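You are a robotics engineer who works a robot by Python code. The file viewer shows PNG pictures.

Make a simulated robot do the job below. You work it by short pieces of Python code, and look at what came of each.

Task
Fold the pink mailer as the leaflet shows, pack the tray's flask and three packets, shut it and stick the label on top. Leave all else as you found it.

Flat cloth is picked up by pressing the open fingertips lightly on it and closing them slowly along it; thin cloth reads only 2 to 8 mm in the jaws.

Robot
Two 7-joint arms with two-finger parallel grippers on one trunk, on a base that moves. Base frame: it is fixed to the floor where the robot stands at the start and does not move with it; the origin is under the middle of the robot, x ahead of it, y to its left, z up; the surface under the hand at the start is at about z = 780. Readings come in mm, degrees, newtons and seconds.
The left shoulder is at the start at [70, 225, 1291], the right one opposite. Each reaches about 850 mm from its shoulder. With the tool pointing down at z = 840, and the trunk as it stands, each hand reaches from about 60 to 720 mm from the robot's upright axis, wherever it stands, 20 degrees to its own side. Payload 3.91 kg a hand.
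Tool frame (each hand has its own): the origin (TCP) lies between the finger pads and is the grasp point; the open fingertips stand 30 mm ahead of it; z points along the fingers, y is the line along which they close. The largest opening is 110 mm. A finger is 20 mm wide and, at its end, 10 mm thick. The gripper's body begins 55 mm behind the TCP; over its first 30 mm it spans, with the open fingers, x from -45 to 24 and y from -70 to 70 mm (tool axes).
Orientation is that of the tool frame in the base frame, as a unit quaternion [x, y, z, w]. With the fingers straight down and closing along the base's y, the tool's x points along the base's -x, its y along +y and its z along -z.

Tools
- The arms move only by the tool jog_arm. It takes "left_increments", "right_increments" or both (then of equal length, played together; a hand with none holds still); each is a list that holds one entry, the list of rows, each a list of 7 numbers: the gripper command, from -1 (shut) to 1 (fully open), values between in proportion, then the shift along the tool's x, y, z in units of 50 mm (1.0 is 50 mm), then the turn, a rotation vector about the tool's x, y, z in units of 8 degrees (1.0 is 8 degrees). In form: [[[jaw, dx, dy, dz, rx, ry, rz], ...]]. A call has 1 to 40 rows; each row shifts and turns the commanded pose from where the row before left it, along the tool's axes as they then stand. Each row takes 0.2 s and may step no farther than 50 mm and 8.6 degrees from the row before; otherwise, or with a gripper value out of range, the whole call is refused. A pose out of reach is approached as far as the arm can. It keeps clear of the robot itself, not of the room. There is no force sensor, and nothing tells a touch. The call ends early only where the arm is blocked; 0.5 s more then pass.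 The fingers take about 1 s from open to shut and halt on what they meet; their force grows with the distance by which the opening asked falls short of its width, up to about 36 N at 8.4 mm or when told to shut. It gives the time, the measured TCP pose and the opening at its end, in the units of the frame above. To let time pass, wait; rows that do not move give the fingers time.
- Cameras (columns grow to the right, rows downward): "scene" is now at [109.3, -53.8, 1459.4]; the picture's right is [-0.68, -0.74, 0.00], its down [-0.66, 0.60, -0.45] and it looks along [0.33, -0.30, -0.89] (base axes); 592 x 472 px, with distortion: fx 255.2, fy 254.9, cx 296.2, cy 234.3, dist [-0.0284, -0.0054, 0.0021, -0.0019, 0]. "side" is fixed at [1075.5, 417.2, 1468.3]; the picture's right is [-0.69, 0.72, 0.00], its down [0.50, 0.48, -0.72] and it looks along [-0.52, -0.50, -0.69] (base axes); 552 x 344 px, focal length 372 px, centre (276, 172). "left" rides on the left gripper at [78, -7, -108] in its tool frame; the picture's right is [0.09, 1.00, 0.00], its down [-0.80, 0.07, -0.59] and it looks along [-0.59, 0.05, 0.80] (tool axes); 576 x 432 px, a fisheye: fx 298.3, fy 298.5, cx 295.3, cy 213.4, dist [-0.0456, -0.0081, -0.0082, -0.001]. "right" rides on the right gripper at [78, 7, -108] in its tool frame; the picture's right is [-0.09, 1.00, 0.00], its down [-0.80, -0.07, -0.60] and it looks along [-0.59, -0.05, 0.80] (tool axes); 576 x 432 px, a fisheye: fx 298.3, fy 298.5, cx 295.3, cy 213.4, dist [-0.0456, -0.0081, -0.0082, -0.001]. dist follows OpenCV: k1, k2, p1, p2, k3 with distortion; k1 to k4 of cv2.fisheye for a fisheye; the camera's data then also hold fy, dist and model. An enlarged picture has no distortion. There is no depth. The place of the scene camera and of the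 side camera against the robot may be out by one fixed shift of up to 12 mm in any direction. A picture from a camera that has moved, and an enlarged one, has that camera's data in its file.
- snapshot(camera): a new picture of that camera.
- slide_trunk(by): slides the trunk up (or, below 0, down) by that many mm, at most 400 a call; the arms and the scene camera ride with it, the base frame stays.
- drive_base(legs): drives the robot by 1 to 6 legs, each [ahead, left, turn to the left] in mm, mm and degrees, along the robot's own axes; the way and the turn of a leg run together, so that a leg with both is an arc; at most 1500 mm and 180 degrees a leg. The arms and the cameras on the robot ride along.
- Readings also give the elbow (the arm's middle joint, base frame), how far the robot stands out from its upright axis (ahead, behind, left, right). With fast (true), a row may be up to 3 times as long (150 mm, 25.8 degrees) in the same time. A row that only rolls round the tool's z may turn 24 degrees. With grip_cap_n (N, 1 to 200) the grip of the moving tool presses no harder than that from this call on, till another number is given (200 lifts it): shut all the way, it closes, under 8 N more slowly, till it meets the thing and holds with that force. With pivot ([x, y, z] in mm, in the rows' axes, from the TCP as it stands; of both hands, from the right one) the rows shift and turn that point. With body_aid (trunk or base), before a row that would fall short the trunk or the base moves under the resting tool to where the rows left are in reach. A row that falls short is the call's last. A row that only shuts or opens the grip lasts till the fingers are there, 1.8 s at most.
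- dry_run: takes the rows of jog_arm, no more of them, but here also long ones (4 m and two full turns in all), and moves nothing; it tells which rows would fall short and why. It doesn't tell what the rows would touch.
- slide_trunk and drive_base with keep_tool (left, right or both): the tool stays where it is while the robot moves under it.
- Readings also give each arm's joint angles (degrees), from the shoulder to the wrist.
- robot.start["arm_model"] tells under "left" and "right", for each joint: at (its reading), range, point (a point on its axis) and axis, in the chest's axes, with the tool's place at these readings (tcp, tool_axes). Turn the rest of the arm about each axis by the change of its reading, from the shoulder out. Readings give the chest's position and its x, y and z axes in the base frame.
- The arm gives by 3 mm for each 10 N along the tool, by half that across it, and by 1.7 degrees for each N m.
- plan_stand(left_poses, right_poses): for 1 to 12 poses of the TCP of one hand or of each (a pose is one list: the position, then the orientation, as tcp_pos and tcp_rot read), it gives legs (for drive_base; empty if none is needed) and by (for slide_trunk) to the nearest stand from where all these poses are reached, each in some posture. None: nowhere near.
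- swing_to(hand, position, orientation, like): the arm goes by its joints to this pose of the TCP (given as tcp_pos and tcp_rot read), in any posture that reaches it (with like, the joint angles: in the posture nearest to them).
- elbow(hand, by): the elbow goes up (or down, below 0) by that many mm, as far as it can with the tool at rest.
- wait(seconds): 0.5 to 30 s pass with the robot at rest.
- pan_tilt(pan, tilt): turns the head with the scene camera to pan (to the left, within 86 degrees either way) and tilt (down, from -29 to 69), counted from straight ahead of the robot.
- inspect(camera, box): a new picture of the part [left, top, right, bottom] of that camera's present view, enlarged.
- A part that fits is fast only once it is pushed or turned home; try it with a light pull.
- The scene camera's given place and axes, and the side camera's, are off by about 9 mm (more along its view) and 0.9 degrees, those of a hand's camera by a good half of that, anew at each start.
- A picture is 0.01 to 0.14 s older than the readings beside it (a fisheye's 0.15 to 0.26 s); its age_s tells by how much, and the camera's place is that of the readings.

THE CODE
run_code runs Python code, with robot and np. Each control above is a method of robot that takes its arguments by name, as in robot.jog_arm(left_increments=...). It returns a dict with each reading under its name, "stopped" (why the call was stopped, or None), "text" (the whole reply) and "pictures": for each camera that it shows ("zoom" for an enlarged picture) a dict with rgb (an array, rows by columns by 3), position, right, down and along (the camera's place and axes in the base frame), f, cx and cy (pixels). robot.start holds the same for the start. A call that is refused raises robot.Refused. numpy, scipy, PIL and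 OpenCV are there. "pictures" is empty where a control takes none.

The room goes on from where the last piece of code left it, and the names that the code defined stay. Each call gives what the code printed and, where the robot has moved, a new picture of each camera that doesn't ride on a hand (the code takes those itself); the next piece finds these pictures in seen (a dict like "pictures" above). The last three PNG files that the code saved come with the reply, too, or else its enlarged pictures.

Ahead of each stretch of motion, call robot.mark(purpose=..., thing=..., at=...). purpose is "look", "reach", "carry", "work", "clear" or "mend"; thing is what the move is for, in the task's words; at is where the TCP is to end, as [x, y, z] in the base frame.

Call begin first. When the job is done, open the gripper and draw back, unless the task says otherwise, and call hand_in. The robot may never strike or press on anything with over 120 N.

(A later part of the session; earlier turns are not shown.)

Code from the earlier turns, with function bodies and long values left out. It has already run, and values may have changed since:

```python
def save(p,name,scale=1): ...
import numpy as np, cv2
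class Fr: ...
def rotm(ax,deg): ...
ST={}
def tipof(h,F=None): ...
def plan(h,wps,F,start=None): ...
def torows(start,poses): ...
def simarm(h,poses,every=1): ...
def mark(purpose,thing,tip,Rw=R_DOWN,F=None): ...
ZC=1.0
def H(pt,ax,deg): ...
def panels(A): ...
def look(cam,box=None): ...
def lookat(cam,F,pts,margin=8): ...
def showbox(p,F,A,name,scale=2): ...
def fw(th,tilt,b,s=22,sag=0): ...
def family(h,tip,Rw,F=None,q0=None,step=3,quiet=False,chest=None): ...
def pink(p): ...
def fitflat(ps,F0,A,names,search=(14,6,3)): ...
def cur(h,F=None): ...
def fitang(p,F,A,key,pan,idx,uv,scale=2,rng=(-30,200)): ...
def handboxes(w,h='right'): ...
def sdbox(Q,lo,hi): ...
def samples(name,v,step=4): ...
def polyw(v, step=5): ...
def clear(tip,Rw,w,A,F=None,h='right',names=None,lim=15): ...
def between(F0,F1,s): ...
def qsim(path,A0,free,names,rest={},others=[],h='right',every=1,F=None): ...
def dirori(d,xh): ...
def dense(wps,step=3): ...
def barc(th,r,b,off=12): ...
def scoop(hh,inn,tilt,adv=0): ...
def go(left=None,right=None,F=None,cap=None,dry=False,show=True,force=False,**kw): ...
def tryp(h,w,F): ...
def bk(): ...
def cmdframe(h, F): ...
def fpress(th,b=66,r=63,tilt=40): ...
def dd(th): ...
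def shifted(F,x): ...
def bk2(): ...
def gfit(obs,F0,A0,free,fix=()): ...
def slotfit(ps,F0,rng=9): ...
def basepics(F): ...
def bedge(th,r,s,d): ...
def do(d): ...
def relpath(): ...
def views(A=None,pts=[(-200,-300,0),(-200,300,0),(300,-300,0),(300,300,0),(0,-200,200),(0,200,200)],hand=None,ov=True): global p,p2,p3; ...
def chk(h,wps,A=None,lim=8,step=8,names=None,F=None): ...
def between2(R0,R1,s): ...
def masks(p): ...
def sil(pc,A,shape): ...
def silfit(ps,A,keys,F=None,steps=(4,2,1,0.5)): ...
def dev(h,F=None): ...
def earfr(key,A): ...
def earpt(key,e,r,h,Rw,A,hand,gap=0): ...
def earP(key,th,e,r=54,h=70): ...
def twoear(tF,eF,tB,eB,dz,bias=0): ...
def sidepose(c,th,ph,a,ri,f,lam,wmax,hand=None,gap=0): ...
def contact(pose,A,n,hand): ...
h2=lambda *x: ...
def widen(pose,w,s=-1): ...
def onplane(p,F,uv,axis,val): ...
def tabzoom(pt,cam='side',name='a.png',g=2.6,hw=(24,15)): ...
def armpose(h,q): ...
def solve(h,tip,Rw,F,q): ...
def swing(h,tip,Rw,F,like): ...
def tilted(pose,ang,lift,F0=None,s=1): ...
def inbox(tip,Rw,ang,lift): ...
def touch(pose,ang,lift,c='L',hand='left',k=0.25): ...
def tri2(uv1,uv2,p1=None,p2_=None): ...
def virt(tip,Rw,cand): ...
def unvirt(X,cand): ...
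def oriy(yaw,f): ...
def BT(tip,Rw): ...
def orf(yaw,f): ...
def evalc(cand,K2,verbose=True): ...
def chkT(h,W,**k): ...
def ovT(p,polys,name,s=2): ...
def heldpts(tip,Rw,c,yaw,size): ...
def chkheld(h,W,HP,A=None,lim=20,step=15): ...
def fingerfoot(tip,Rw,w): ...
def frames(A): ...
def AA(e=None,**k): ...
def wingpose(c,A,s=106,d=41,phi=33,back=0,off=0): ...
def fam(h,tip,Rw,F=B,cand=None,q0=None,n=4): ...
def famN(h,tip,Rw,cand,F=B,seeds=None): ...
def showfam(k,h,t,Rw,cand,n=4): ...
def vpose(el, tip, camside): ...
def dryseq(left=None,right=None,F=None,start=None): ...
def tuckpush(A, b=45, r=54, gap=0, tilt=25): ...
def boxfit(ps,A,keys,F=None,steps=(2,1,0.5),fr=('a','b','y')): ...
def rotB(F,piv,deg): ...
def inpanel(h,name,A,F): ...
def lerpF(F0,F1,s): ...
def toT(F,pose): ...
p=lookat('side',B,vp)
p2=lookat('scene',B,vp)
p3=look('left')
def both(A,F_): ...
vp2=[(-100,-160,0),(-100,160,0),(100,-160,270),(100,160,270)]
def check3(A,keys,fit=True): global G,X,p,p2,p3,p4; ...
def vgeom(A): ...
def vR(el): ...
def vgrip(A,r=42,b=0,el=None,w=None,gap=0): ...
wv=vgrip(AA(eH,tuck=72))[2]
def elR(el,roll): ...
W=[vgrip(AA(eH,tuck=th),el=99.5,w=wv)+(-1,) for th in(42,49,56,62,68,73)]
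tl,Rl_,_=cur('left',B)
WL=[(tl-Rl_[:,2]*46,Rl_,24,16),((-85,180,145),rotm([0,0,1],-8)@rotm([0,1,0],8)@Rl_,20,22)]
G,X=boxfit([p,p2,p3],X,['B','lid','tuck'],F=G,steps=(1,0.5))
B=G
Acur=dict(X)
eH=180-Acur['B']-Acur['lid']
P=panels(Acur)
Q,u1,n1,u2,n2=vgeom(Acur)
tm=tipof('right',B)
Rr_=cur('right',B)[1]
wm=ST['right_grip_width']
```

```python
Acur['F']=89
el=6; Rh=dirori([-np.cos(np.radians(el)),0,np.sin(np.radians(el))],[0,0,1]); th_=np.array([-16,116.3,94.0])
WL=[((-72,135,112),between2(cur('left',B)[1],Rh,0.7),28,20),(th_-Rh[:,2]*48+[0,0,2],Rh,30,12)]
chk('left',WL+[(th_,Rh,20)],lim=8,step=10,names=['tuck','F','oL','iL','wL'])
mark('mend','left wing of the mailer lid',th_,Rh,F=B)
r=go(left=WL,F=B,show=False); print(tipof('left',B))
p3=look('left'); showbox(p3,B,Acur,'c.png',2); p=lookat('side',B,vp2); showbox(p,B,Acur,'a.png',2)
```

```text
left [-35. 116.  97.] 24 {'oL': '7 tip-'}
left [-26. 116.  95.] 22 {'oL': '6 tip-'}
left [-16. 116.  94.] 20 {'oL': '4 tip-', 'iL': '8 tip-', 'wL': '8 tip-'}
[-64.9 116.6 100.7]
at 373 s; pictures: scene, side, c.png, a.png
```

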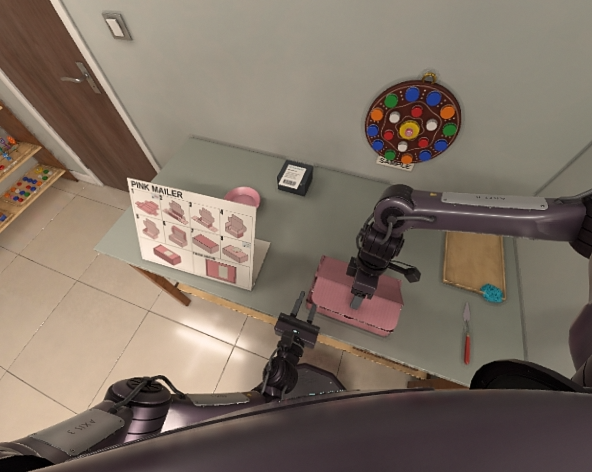

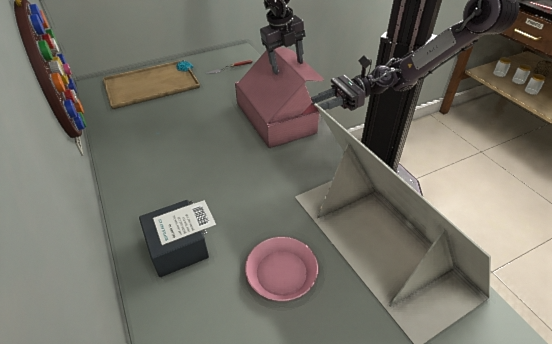

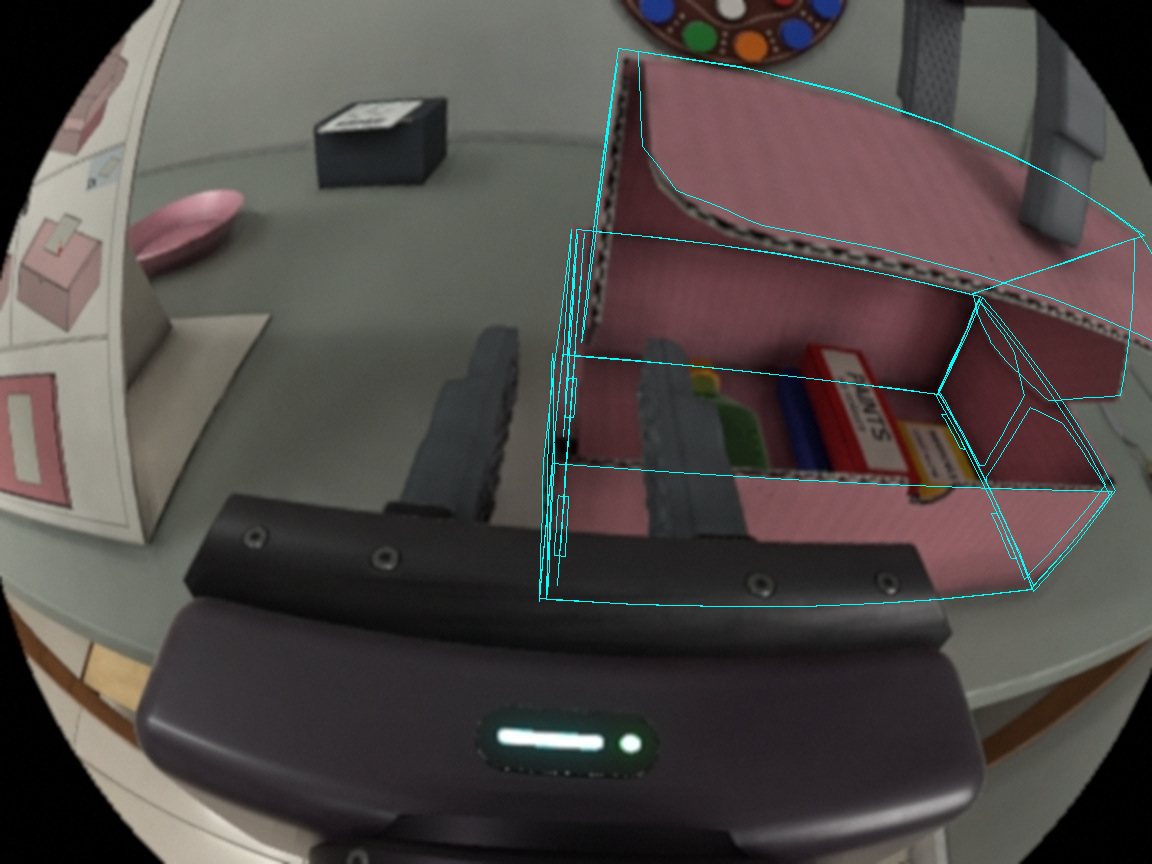

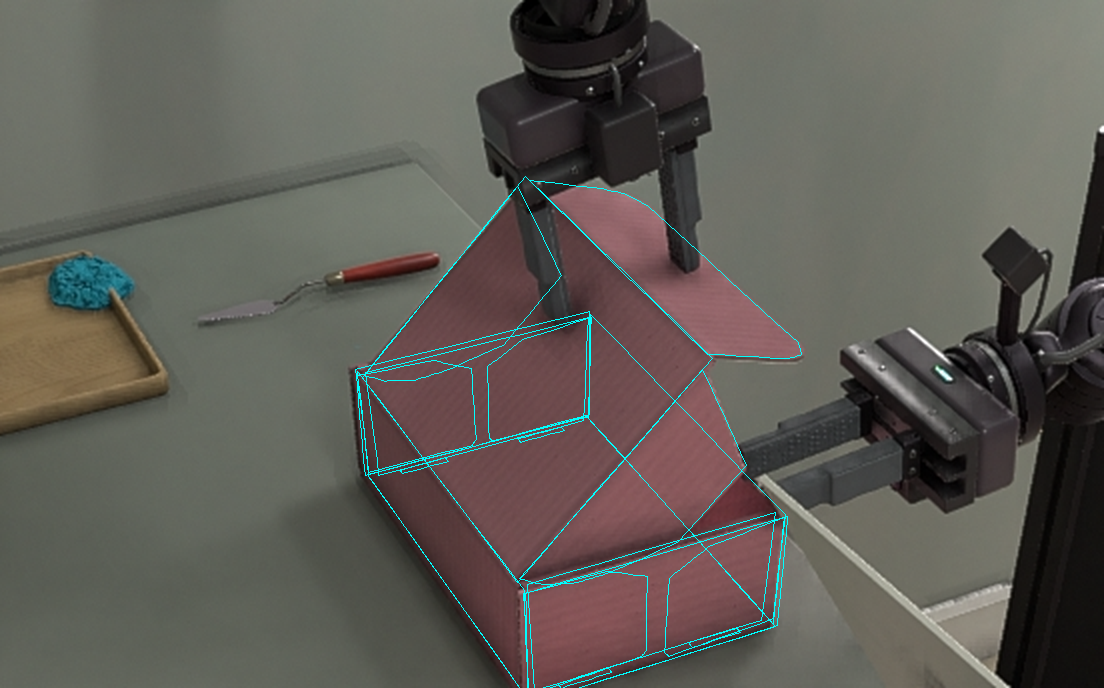

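```python
B=Fr(B.w([1.3,-1.5,0]),B.yaw); Acur=AA(42.7,tuck=61); eH=42.7
th_=np.array([-16,116.3,94.3])
r=go(left=[(th_-Rh[:,2]*22,Rh,22,13),(th_,Rh,16,11)],F=B,cap=30,show=False)
r=go(left=[(th_,Rh,0,-1)],F=B,cap=30)
Q,u1,n1,u2,n2=vgeom(Acur); tm=tipof('right',B); Rr_=cur('right',B)[1]; wm=ST['right_grip_width']
for sgn in(1,-1):
    c=tm+sgn*Rr_[:,1]*wm/2; print(sgn,c.round(1),'tuck r,gap',((c-Q)@u2).round(1),((c-Q)@n2-1.25).round(1),'lid r,gap',((c-Q)@u1).round(1),((c-Q)@n1-1.25).round(1))
def vgrip2(A,r1,r2,b=0,g1=-1.5,g2=-1.5):
    Q,u1,n1,u2,n2=vgeom(A); c1=Q+r1*u1+(1.25+g1)*n1; c2=Q+r2*u2+(1.25+g2)*n2
    w=np.linalg.norm(c2-c1); j=(c2-c1)/w; el=np.degrees(np.arctan2(-j[0],-j[2]))
    return (c1+c2)/2+[0,b,0],vR(el),w,el
for th in(61,70,80,90,100,111): v=vgrip2(AA(eH,tuck=th),35,46); print(th,v[0].round(1),round(v[2],1),round(v[3],1))
check3(Acur,['lid','tuck'])
```

```text
left tip [-15.4 116.9  93.3] cmd [-16.  116.3  94.3] rot err [0.1 0.2 0. ] w 2.0 q [  18.   -1. -112.   41.   66.   -7. -123.] elb [-415.  262.  356.]
right tip [-40.6  -0.5 163.9] cmd [-41.7  -0.2 163.7] rot err [ 0.2  0.3 -0. ] w 69.9 q [ 64.  56. -96. 110. -69. -14.  82.] elb [ -11. -271.  559.]
chest [-445.     7.9  643.5] clock 375.2 stopped None
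1 [-75.   -0.6 169.7] tuck r,gap 44.0 -1.0 lid r,gap -21.6 -39.6
-1 [ -6.1  -0.3 158.2] tuck r,gap -17.8 -33.6 lid r,gap 36.9 -1.3
61 [-42.2   0.  164. ] 69.8 97.6
70 [-40.8   0.  160.6] 66.4 92.2
80 [-38.6   0.  157.3] 62.1 86.2
90 [-35.9   0.  154.3] 57.5 79.9
100 [-32.7   0.  151.9] 52.4 73.4
111 [-28.8   0.  149.9] 46.4 65.9
{'lid': 49.8, 'tuck': 57.5, 'a': 0, 'b': 1, 'y': 0.5} e 41.2 7395 6842
at 375 s; pictures: scene, side, a.png, b.png, c.png
```

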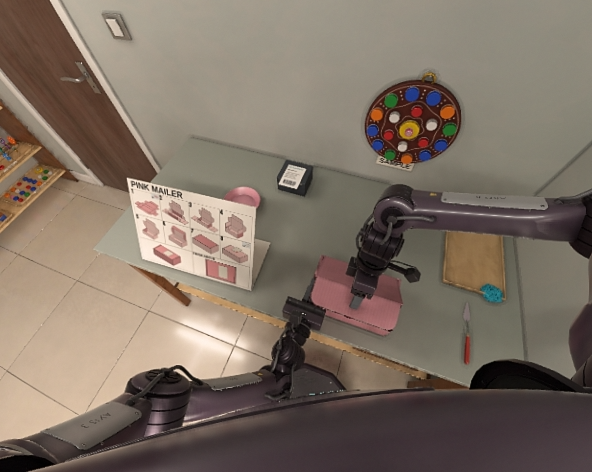

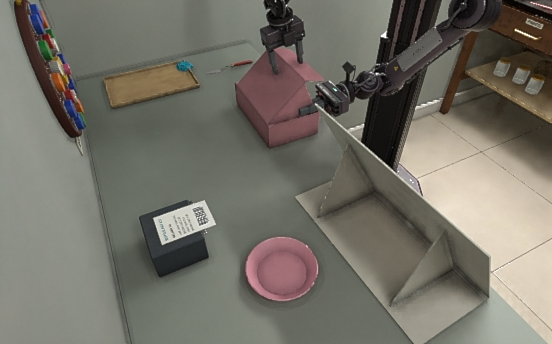

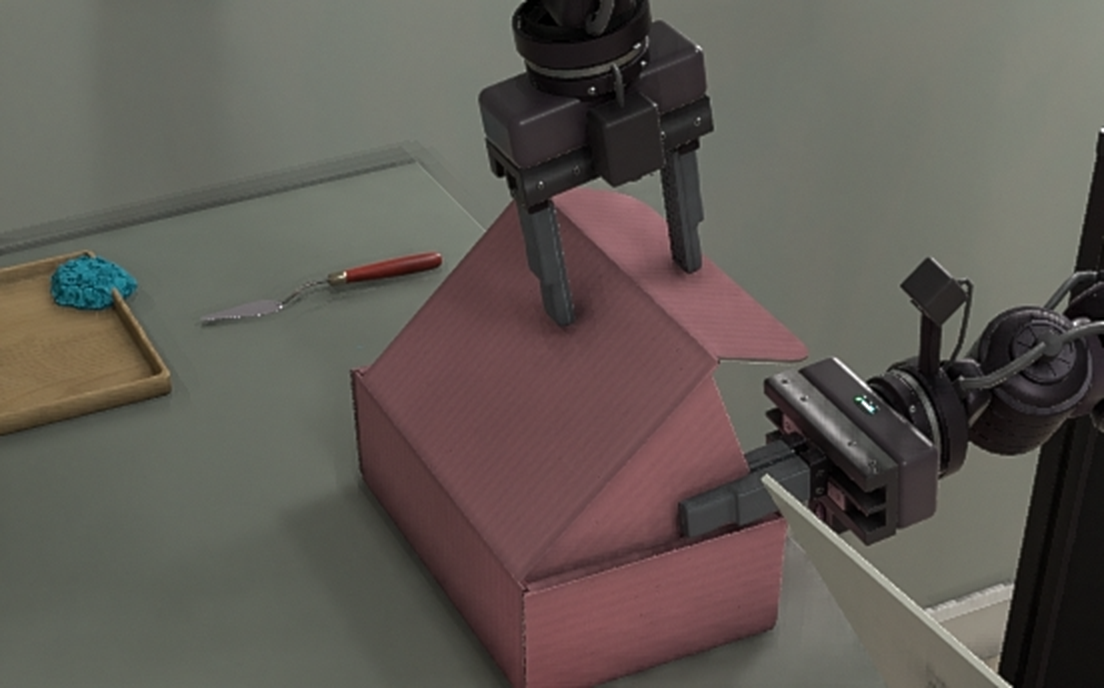

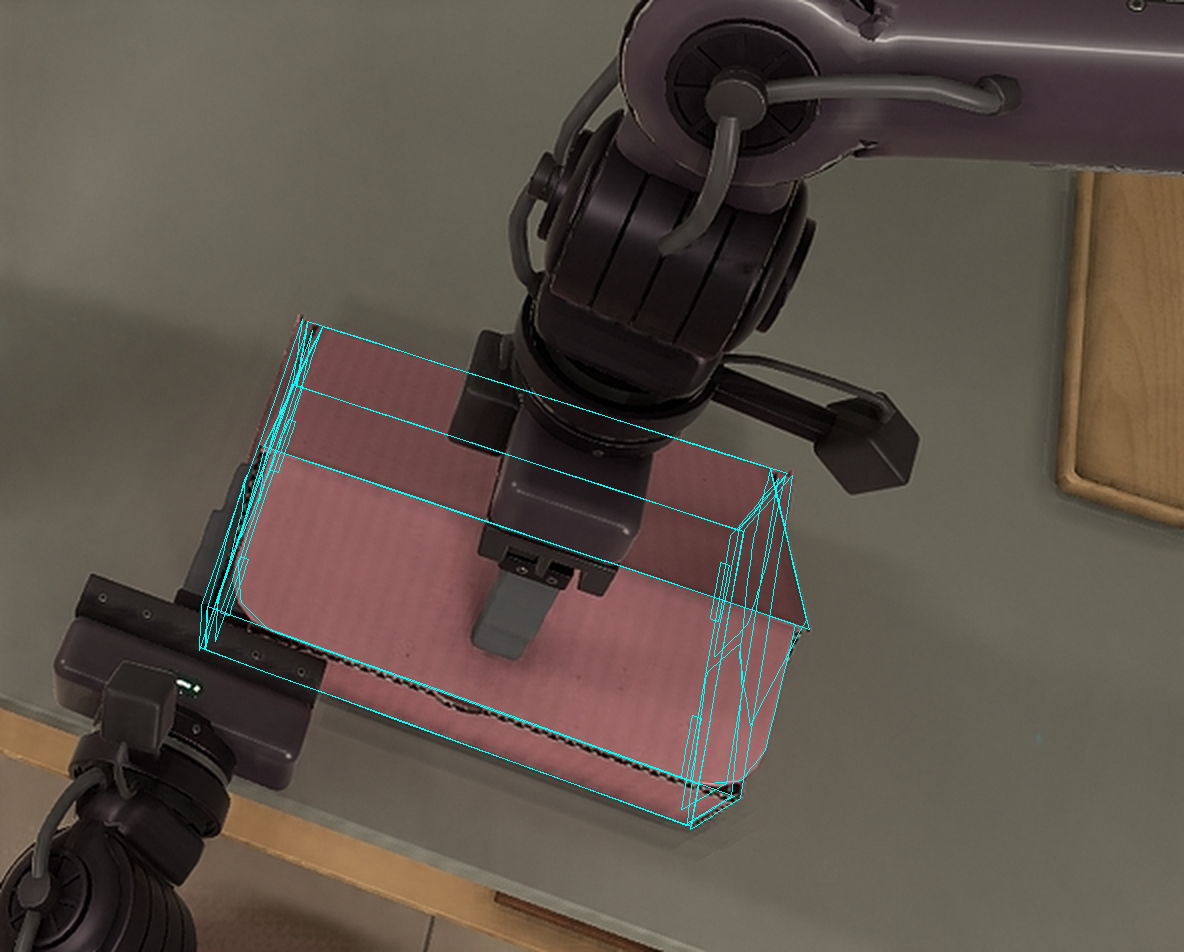

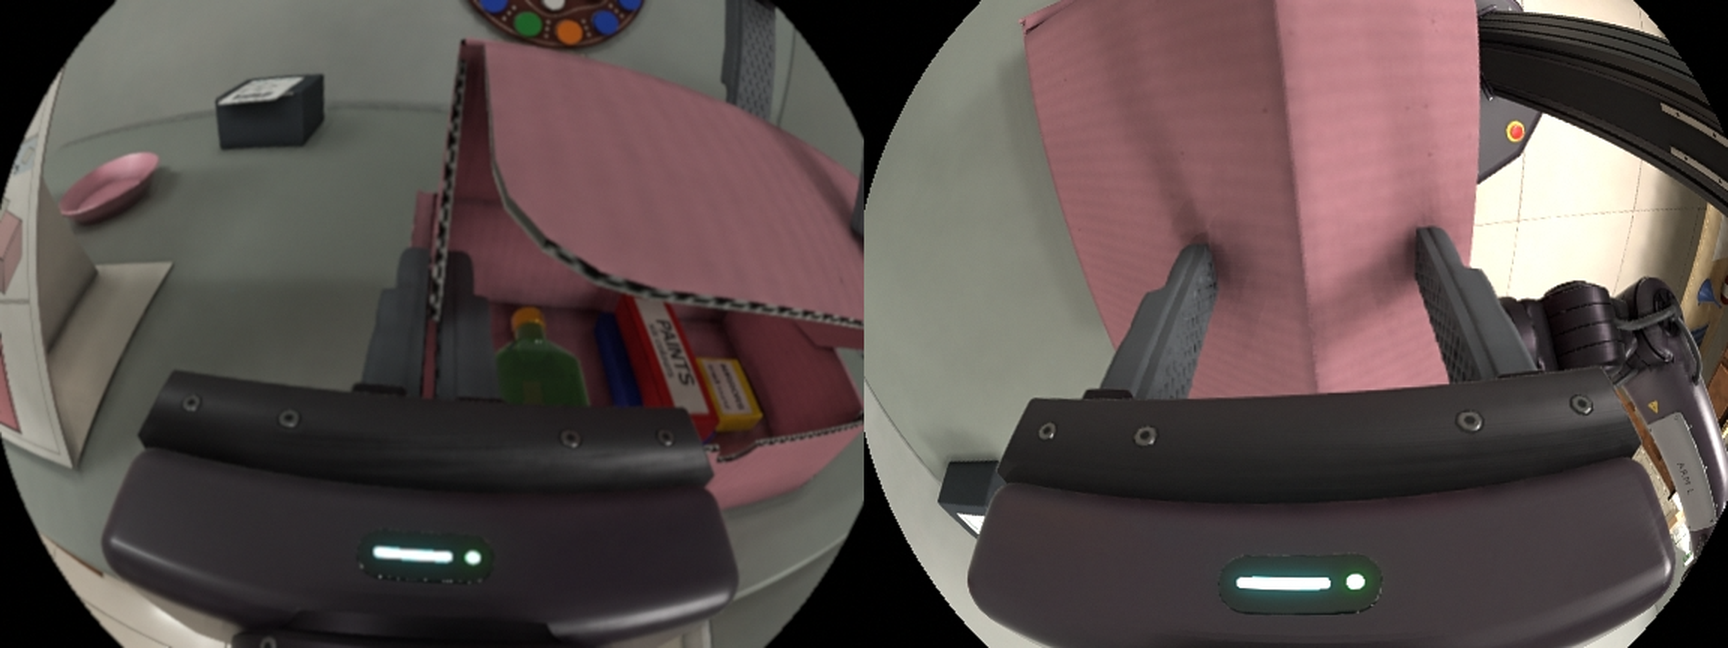

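```python
eH=42.2
W=[]
for th in(68,77,86,95,103,111):
    v=vgrip2(AA(eH,tuck=th),37,44.5,g1=-1.3,g2=-1.5); W.append((v[0],v[1],v[2]-0.5,-2 if th==68 else -1)); print(th,v[0].round(1),round(v[2],1),round(v[3],1))
mark('work','tuck flap of the mailer lid',*W[-1][:2],F=B)
r=go(right=W,F=B,cap=32)
Acur=AA(eH,tuck=108)
check3(Acur,['lid','tuck'])
showbox(p3,G,X,'a.png',2); showbox(p,G,X,'b.png',2)
```

```text
68 [-40.4   0.  160. ] 67.5 94.5
77 [-38.6   0.  157. ] 63.8 89.4
86 [-36.4   0.  154.3] 59.6 84.1
95 [-33.8   0.  152. ] 55.1 78.8
103 [-31.2   0.  150.3] 50.9 73.9
111 [-28.3   0.  149. ] 46.3 68.9
left tip [-14.3 118.4  93.2] cmd [-16.  116.3  94.3] rot err [0.4 0.1 0.3] w 2.0 q [  18.   -1. -112.   40.   66.   -7. -123.] elb [-417.  260.  354.]
right tip [-26.7   0.5 149.8] cmd [-28.3   0.  149. ] rot err [-0.3  0.   0.2] w 43.6 q [  59.   50. -103.  118.  -67.  -56.   95.] elb [ -13. -246.  528.]
chest [-445.2    8.2  643.5] clock 377.6 stopped None
{'lid': 50.1, 'tuck': 111, 'a': 3, 'b': 4, 'y': 2} e 40.9 3751 2471
at 378 s; pictures: scene, side, c.png, a.png, b.png
```

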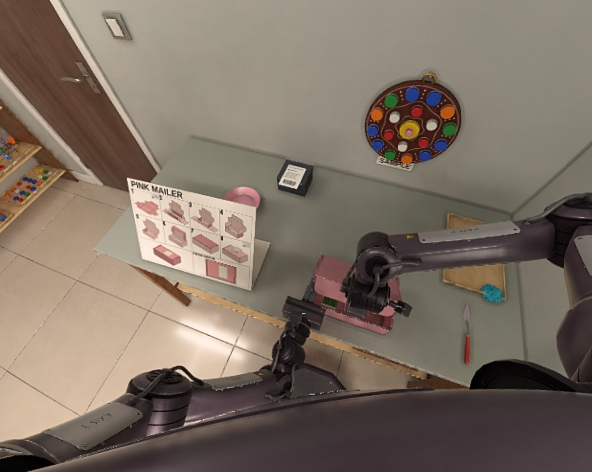

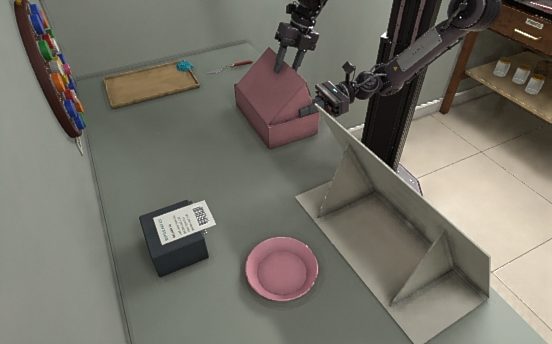

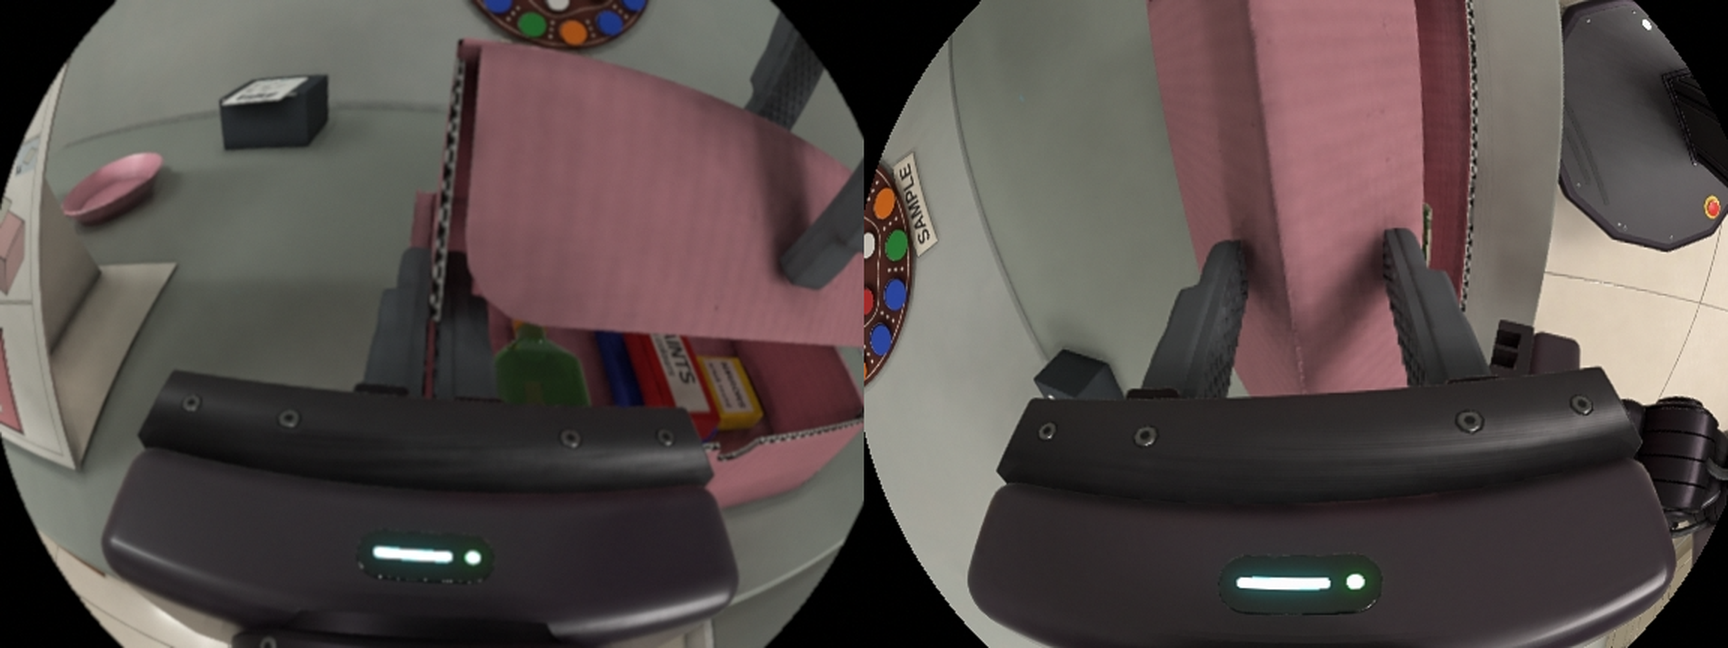

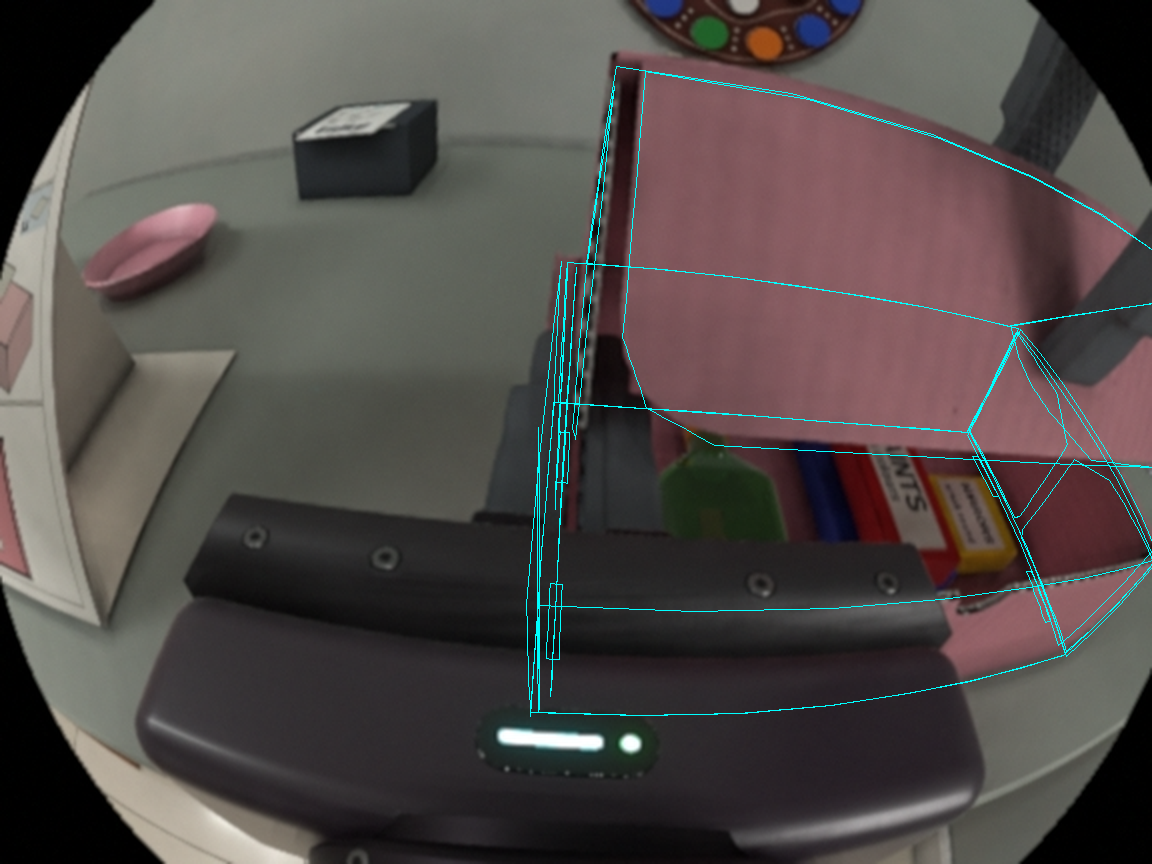

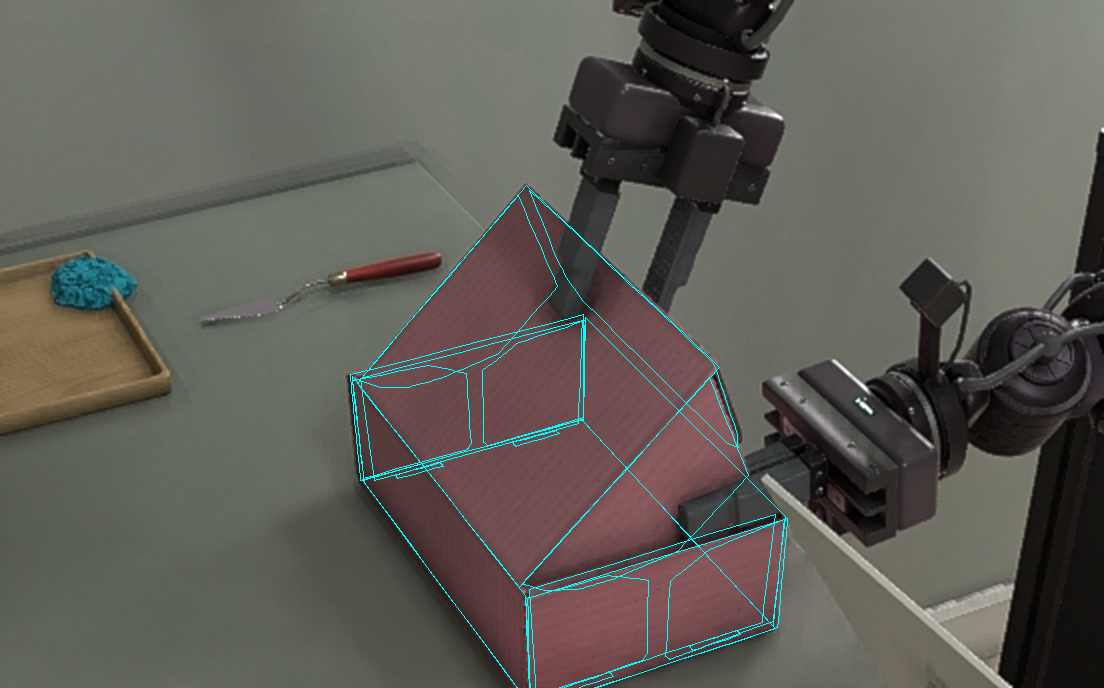

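```python
tl,Rl_,_=cur('left',B)
WL=[(tl-Rl_[:,2]*52,Rl_,18,17),((-92,175,135),rotm([0,0,1],-10)@rotm([0,1,0],12)@Rl_,12,22)]
mark('clear','left wing of the mailer lid',*WL[-1][:2],F=B)
r=go(left=[(tl,Rl_,18,-1)],F=B,show=False)
r=go(left=WL,F=B)
B=G; Acur=dict(X)
check3(Acur,['lid','tuck'])
showbox(p3,G,X,'a.png',2); showbox(p,G,X,'b.png',2)
```

```text
left tip [-94.3 176.5 133.2] cmd [-92. 175. 135.] rot err [-0.2  0.1 -0.1] w 12.0 q [  36.   30. -123.   89.   58.  -15. -132.] elb [-446.  430.  418.]
right tip [-28.1   0.7 148.1] cmd [-28.3   0.  149. ] rot err [-0.2  0.   0.3] w 46.9 q [  58.   50. -104.  118.  -66.  -56.   95.] elb [ -13. -247.  529.]
chest [-445.8   10.   643.6] clock 380.5 stopped None
{'lid': 49.8, 'tuck': 111.5, 'a': 0.5, 'b': 2.5, 'y': -0.5} e 41.2 1836 1667
at 380 s; pictures: scene, side, c.png, a.png, b.png
```

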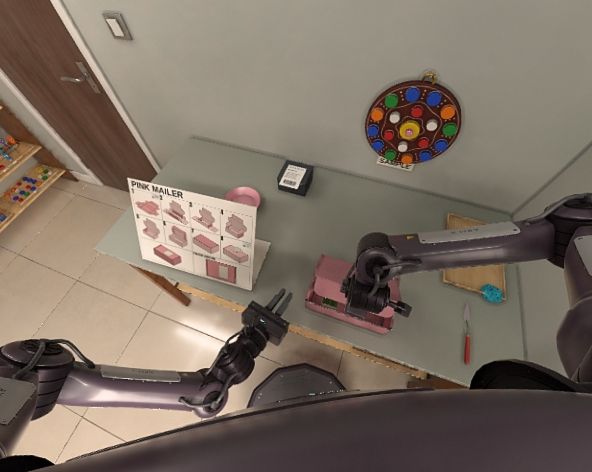

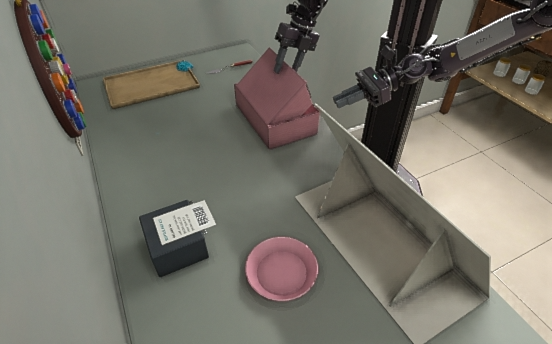

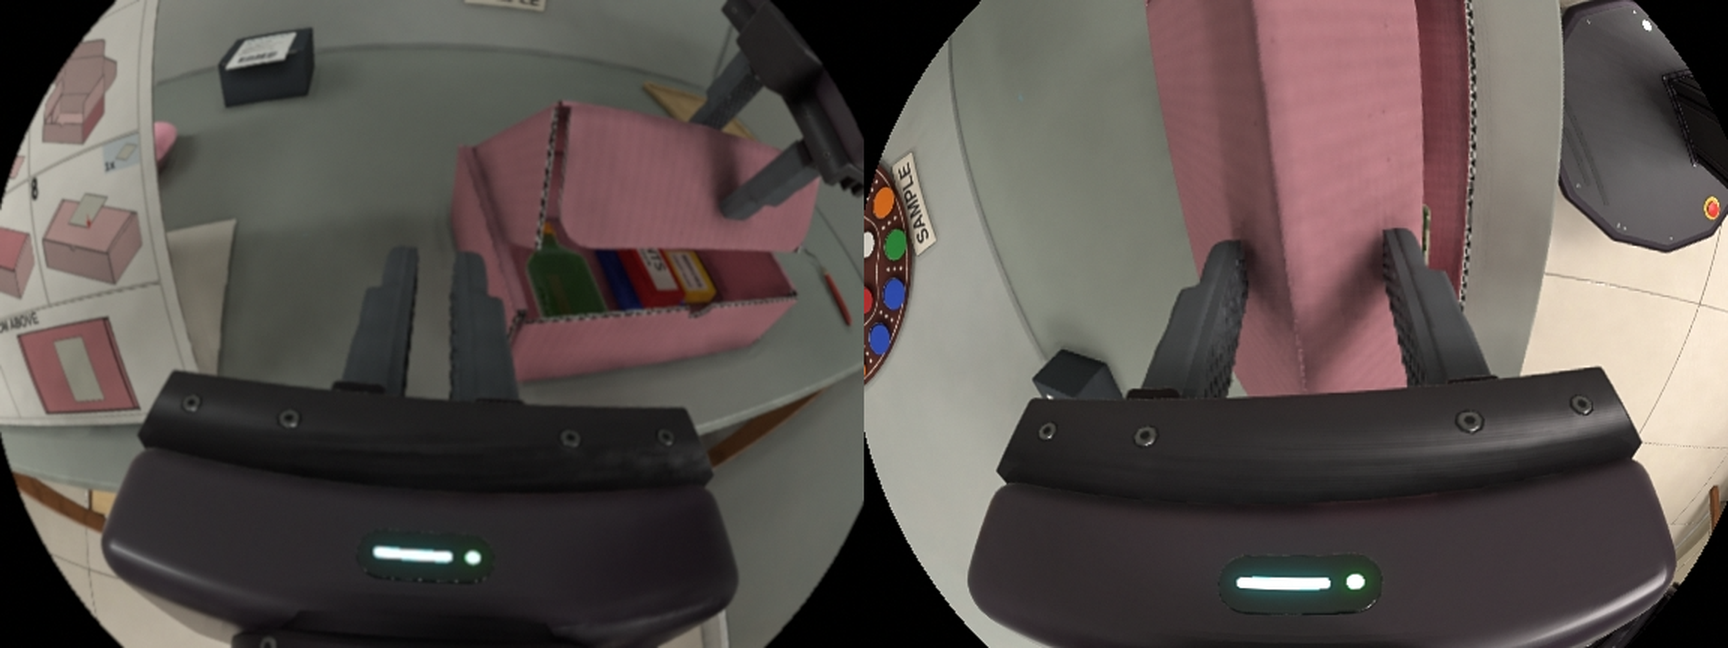

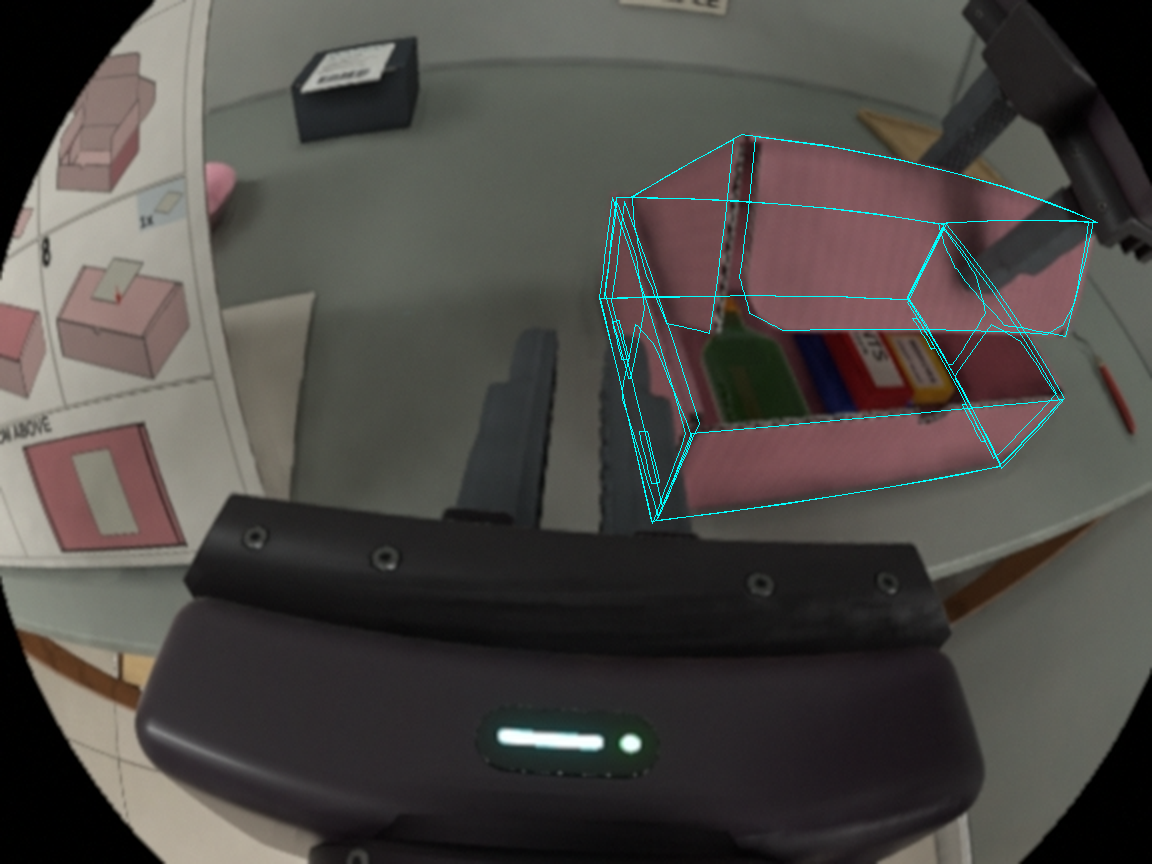

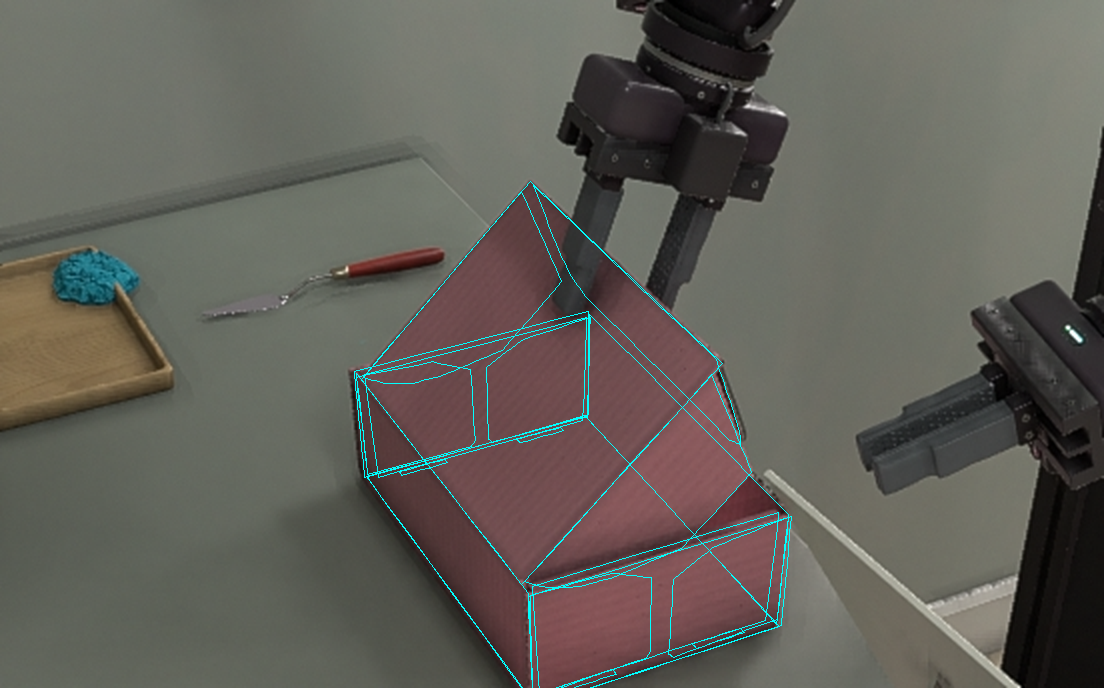

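```python
B=G; Acur=dict(X); eH=180-Acur['B']-Acur['lid']
Hh=(frames(Acur)['lid']@np.array([156.5,0,ZC,1]))[:3]; print(Hh,eH)
t0_,R0_,w0_=cur('right',B)
def aboutH(pose,de):
    Rm=rotm([0,1,0],de); return Hh+Rm@(pose[0]-Hh),Rm@pose[1]
print(rotm([0,1,0],-10)@np.array([-1,0,0.]))
W=[aboutH((t0_,R0_),de)+(w0_,-1) for de in np.linspace(0,21-eH,7)[1:]]
print([w[0].round(1) for w in W])
cU=W[-1][0]-W[-1][1][:,1]*46.9/2; print(cU)
def upper(c,el,w): Rw=vR(el); return c+Rw[:,1]*w/2,Rw,w
W2=[upper(cU,58,52)+(-2,),upper(cU,67,58)+(-2,),upper(cU,74,63)+(-1,)]
W3=[upper(Hh+rotm([0,1,0],de)@(cU-Hh),74+(-de)*0.25,63)+(-1,) for de in np.linspace(0,-22,8)[1:]]
print(clear(*W[-1][:3],AA(21),None,'right',['F'],20),[clear(*w[:3],AA(21),None,'right',['F'],20) for w in W2+W3])
_=go(right=W+W2+W3,F=B,dry=True)
```

```text
[80.4  0.  78.5] 41.2
[-1.   0.  -0.2]
[array([-35.8,  -6.1, 142.3]), array([-39.4,  -6.1, 135.4]), array([-42.5,  -6.1, 128.3]), array([-45.2,  -6.1, 121. ]), array([-47.5,  -6.1, 113.5]), array([-49.3,  -6.1, 105.9])]
[-31.7  -6.4 121.4]
{'F': '7 tip+'} [{'F': '10 tip+'}, {'F': '20 tip+'}, {}, {}, {}, {'F': '19 tip+'}, {'F': '19 tip+'}, {'F': '19 tip+'}, {'F': '20 tip+'}, {}]
18 rows; every row is in reach
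right max ik err 0.0 end q [  62.   44. -119.  108.  -46.  -43.   86.] elb [  -8. -216.  528.]
at 380 s; pictures: scene, side
```

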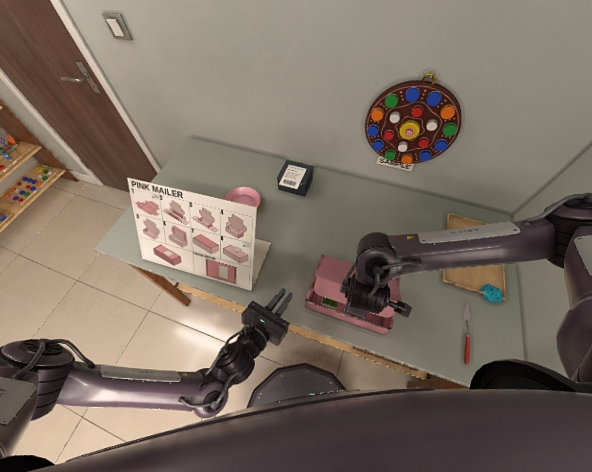

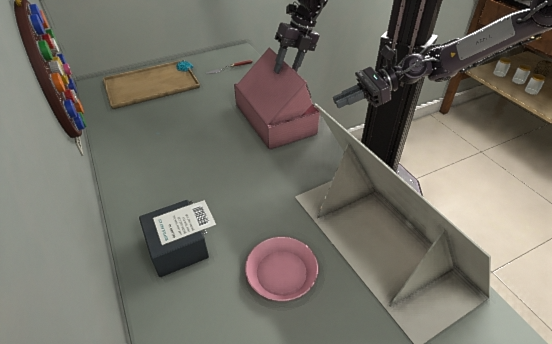

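```python
mark('work','mailer lid, tuck into the box',*W[-1][:2],F=B)
r=go(right=W,F=B,cap=32)
Acur=AA(21,tuck=111)
check3(Acur,['lid','B'])
save(p3,'b.png',2)
```

```text
left tip [-95.4 171.4 133.6] cmd [-93.2 169.7 135. ] rot err [-0.1  0.1  0. ] w 12.0 q [  36.   30. -123.   89.   58.  -15. -132.] elb [-443.  429.  421.]
right tip [-50.7  -6.8 106.3] cmd [-49.3  -6.1 105.9] rot err [-0.1  0.1  0.1] w 46.9 q [  47.   37. -112.  108.  -60.  -87.  101.] elb [ -34. -204.  468.]
chest [-446.    10.   643.9] clock 382.2 stopped None
{'lid': 70.5, 'B': 89.0, 'a': 3, 'b': 0, 'y': 0} e 20.5 3619 2691
at 382 s; pictures: scene, side, a.png, c.png, b.png
```

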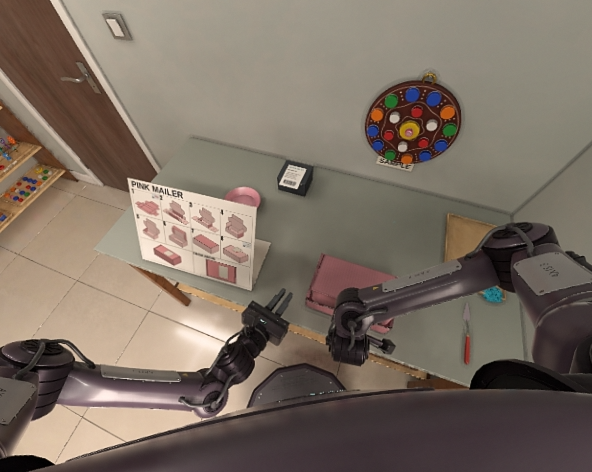

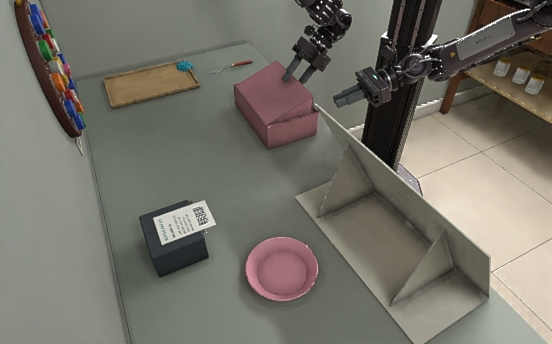

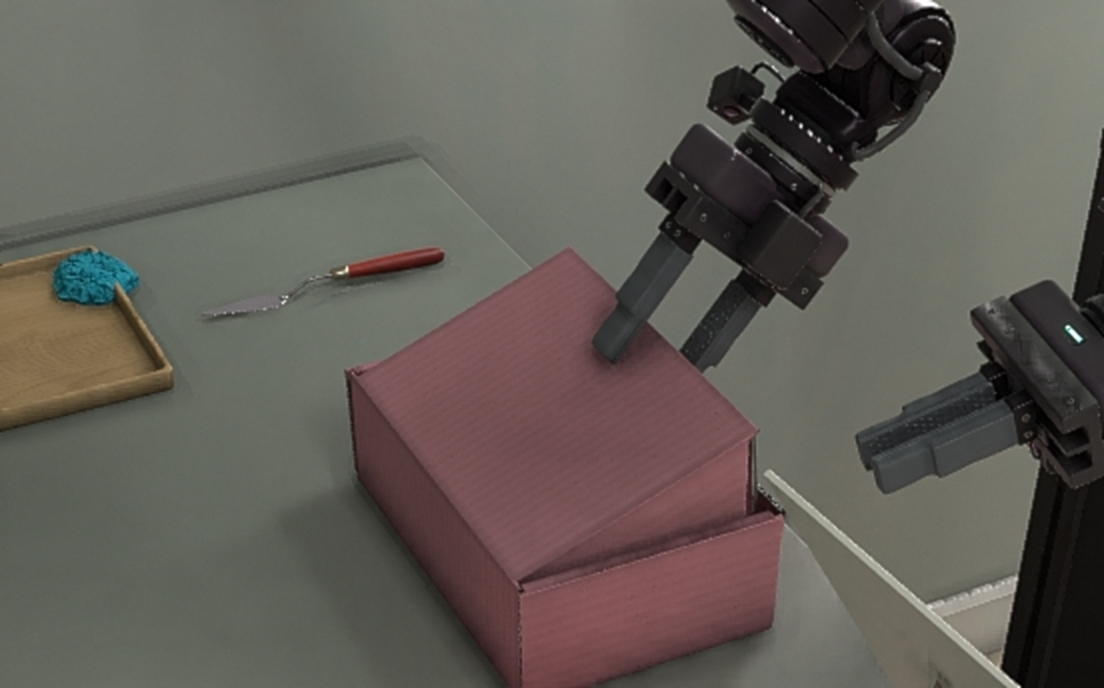

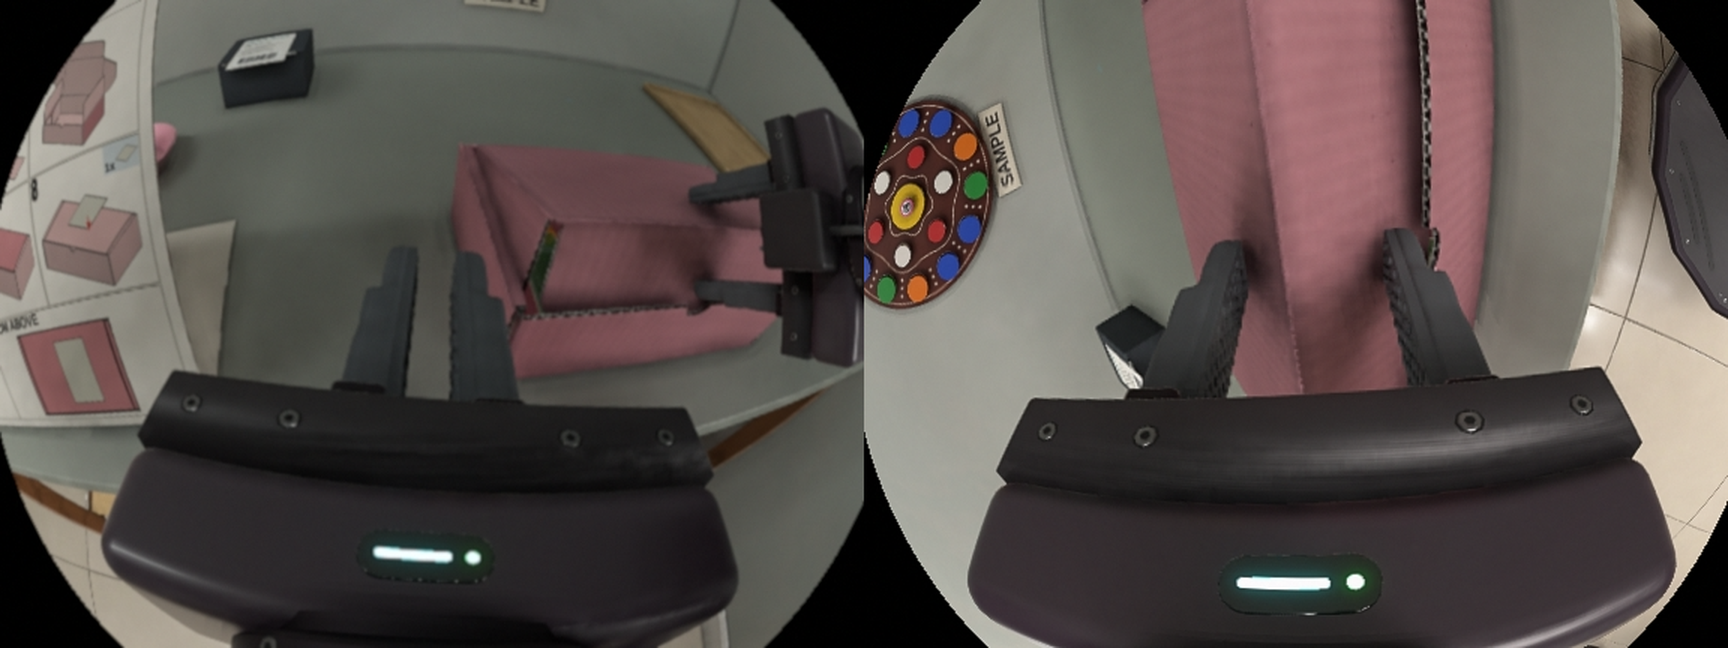

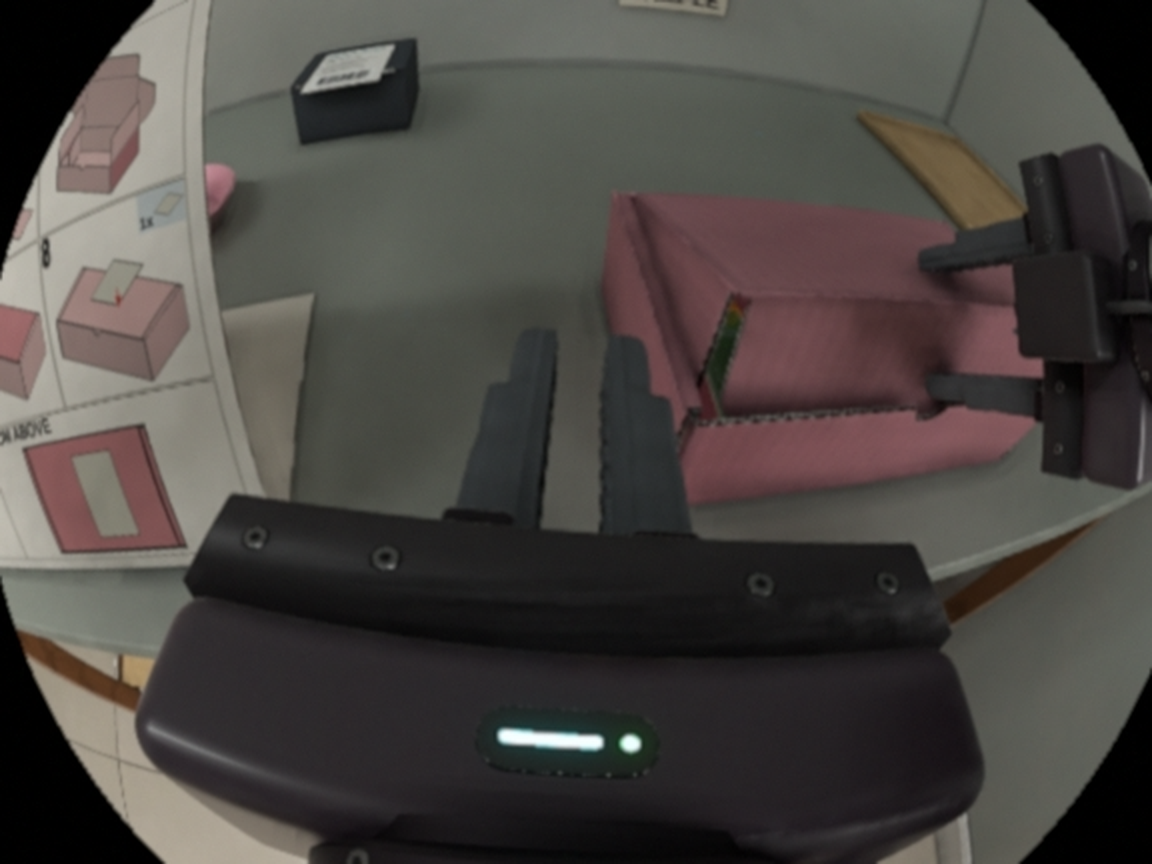

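```python
mark('work','mailer lid, pressed shut',*W3[-1][:2],F=B)
r=go(right=W2,F=B,cap=32)
B=G; Acur=dict(X); Acur['tuck']=98
check3(Acur,['lid','B'])
save(p3,'b.png',2)
```

```text
left tip [-95.  171.  133.4] cmd [-93.2 169.7 135. ] rot err [-0.1  0.1  0. ] w 12.0 q [  36.   30. -123.   89.   58.  -15. -132.] elb [-447.  431.  418.]
right tip [-60.9  -8.3 111.6] cmd [-62.   -6.4 112.7] rot err [-0.1  0.2  0.2] w 62.7 q [  65.   46. -118.  115.  -54.  -50.   93.] elb [  -0. -224.  540.]
chest [-444.4    8.6  642.6] clock 383.6 stopped None
{'lid': 71.5, 'B': 89.0, 'a': 0, 'b': -1, 'y': -1} e 19.5 1440 1164
at 384 s; pictures: scene, side, a.png, c.png, b.png
```

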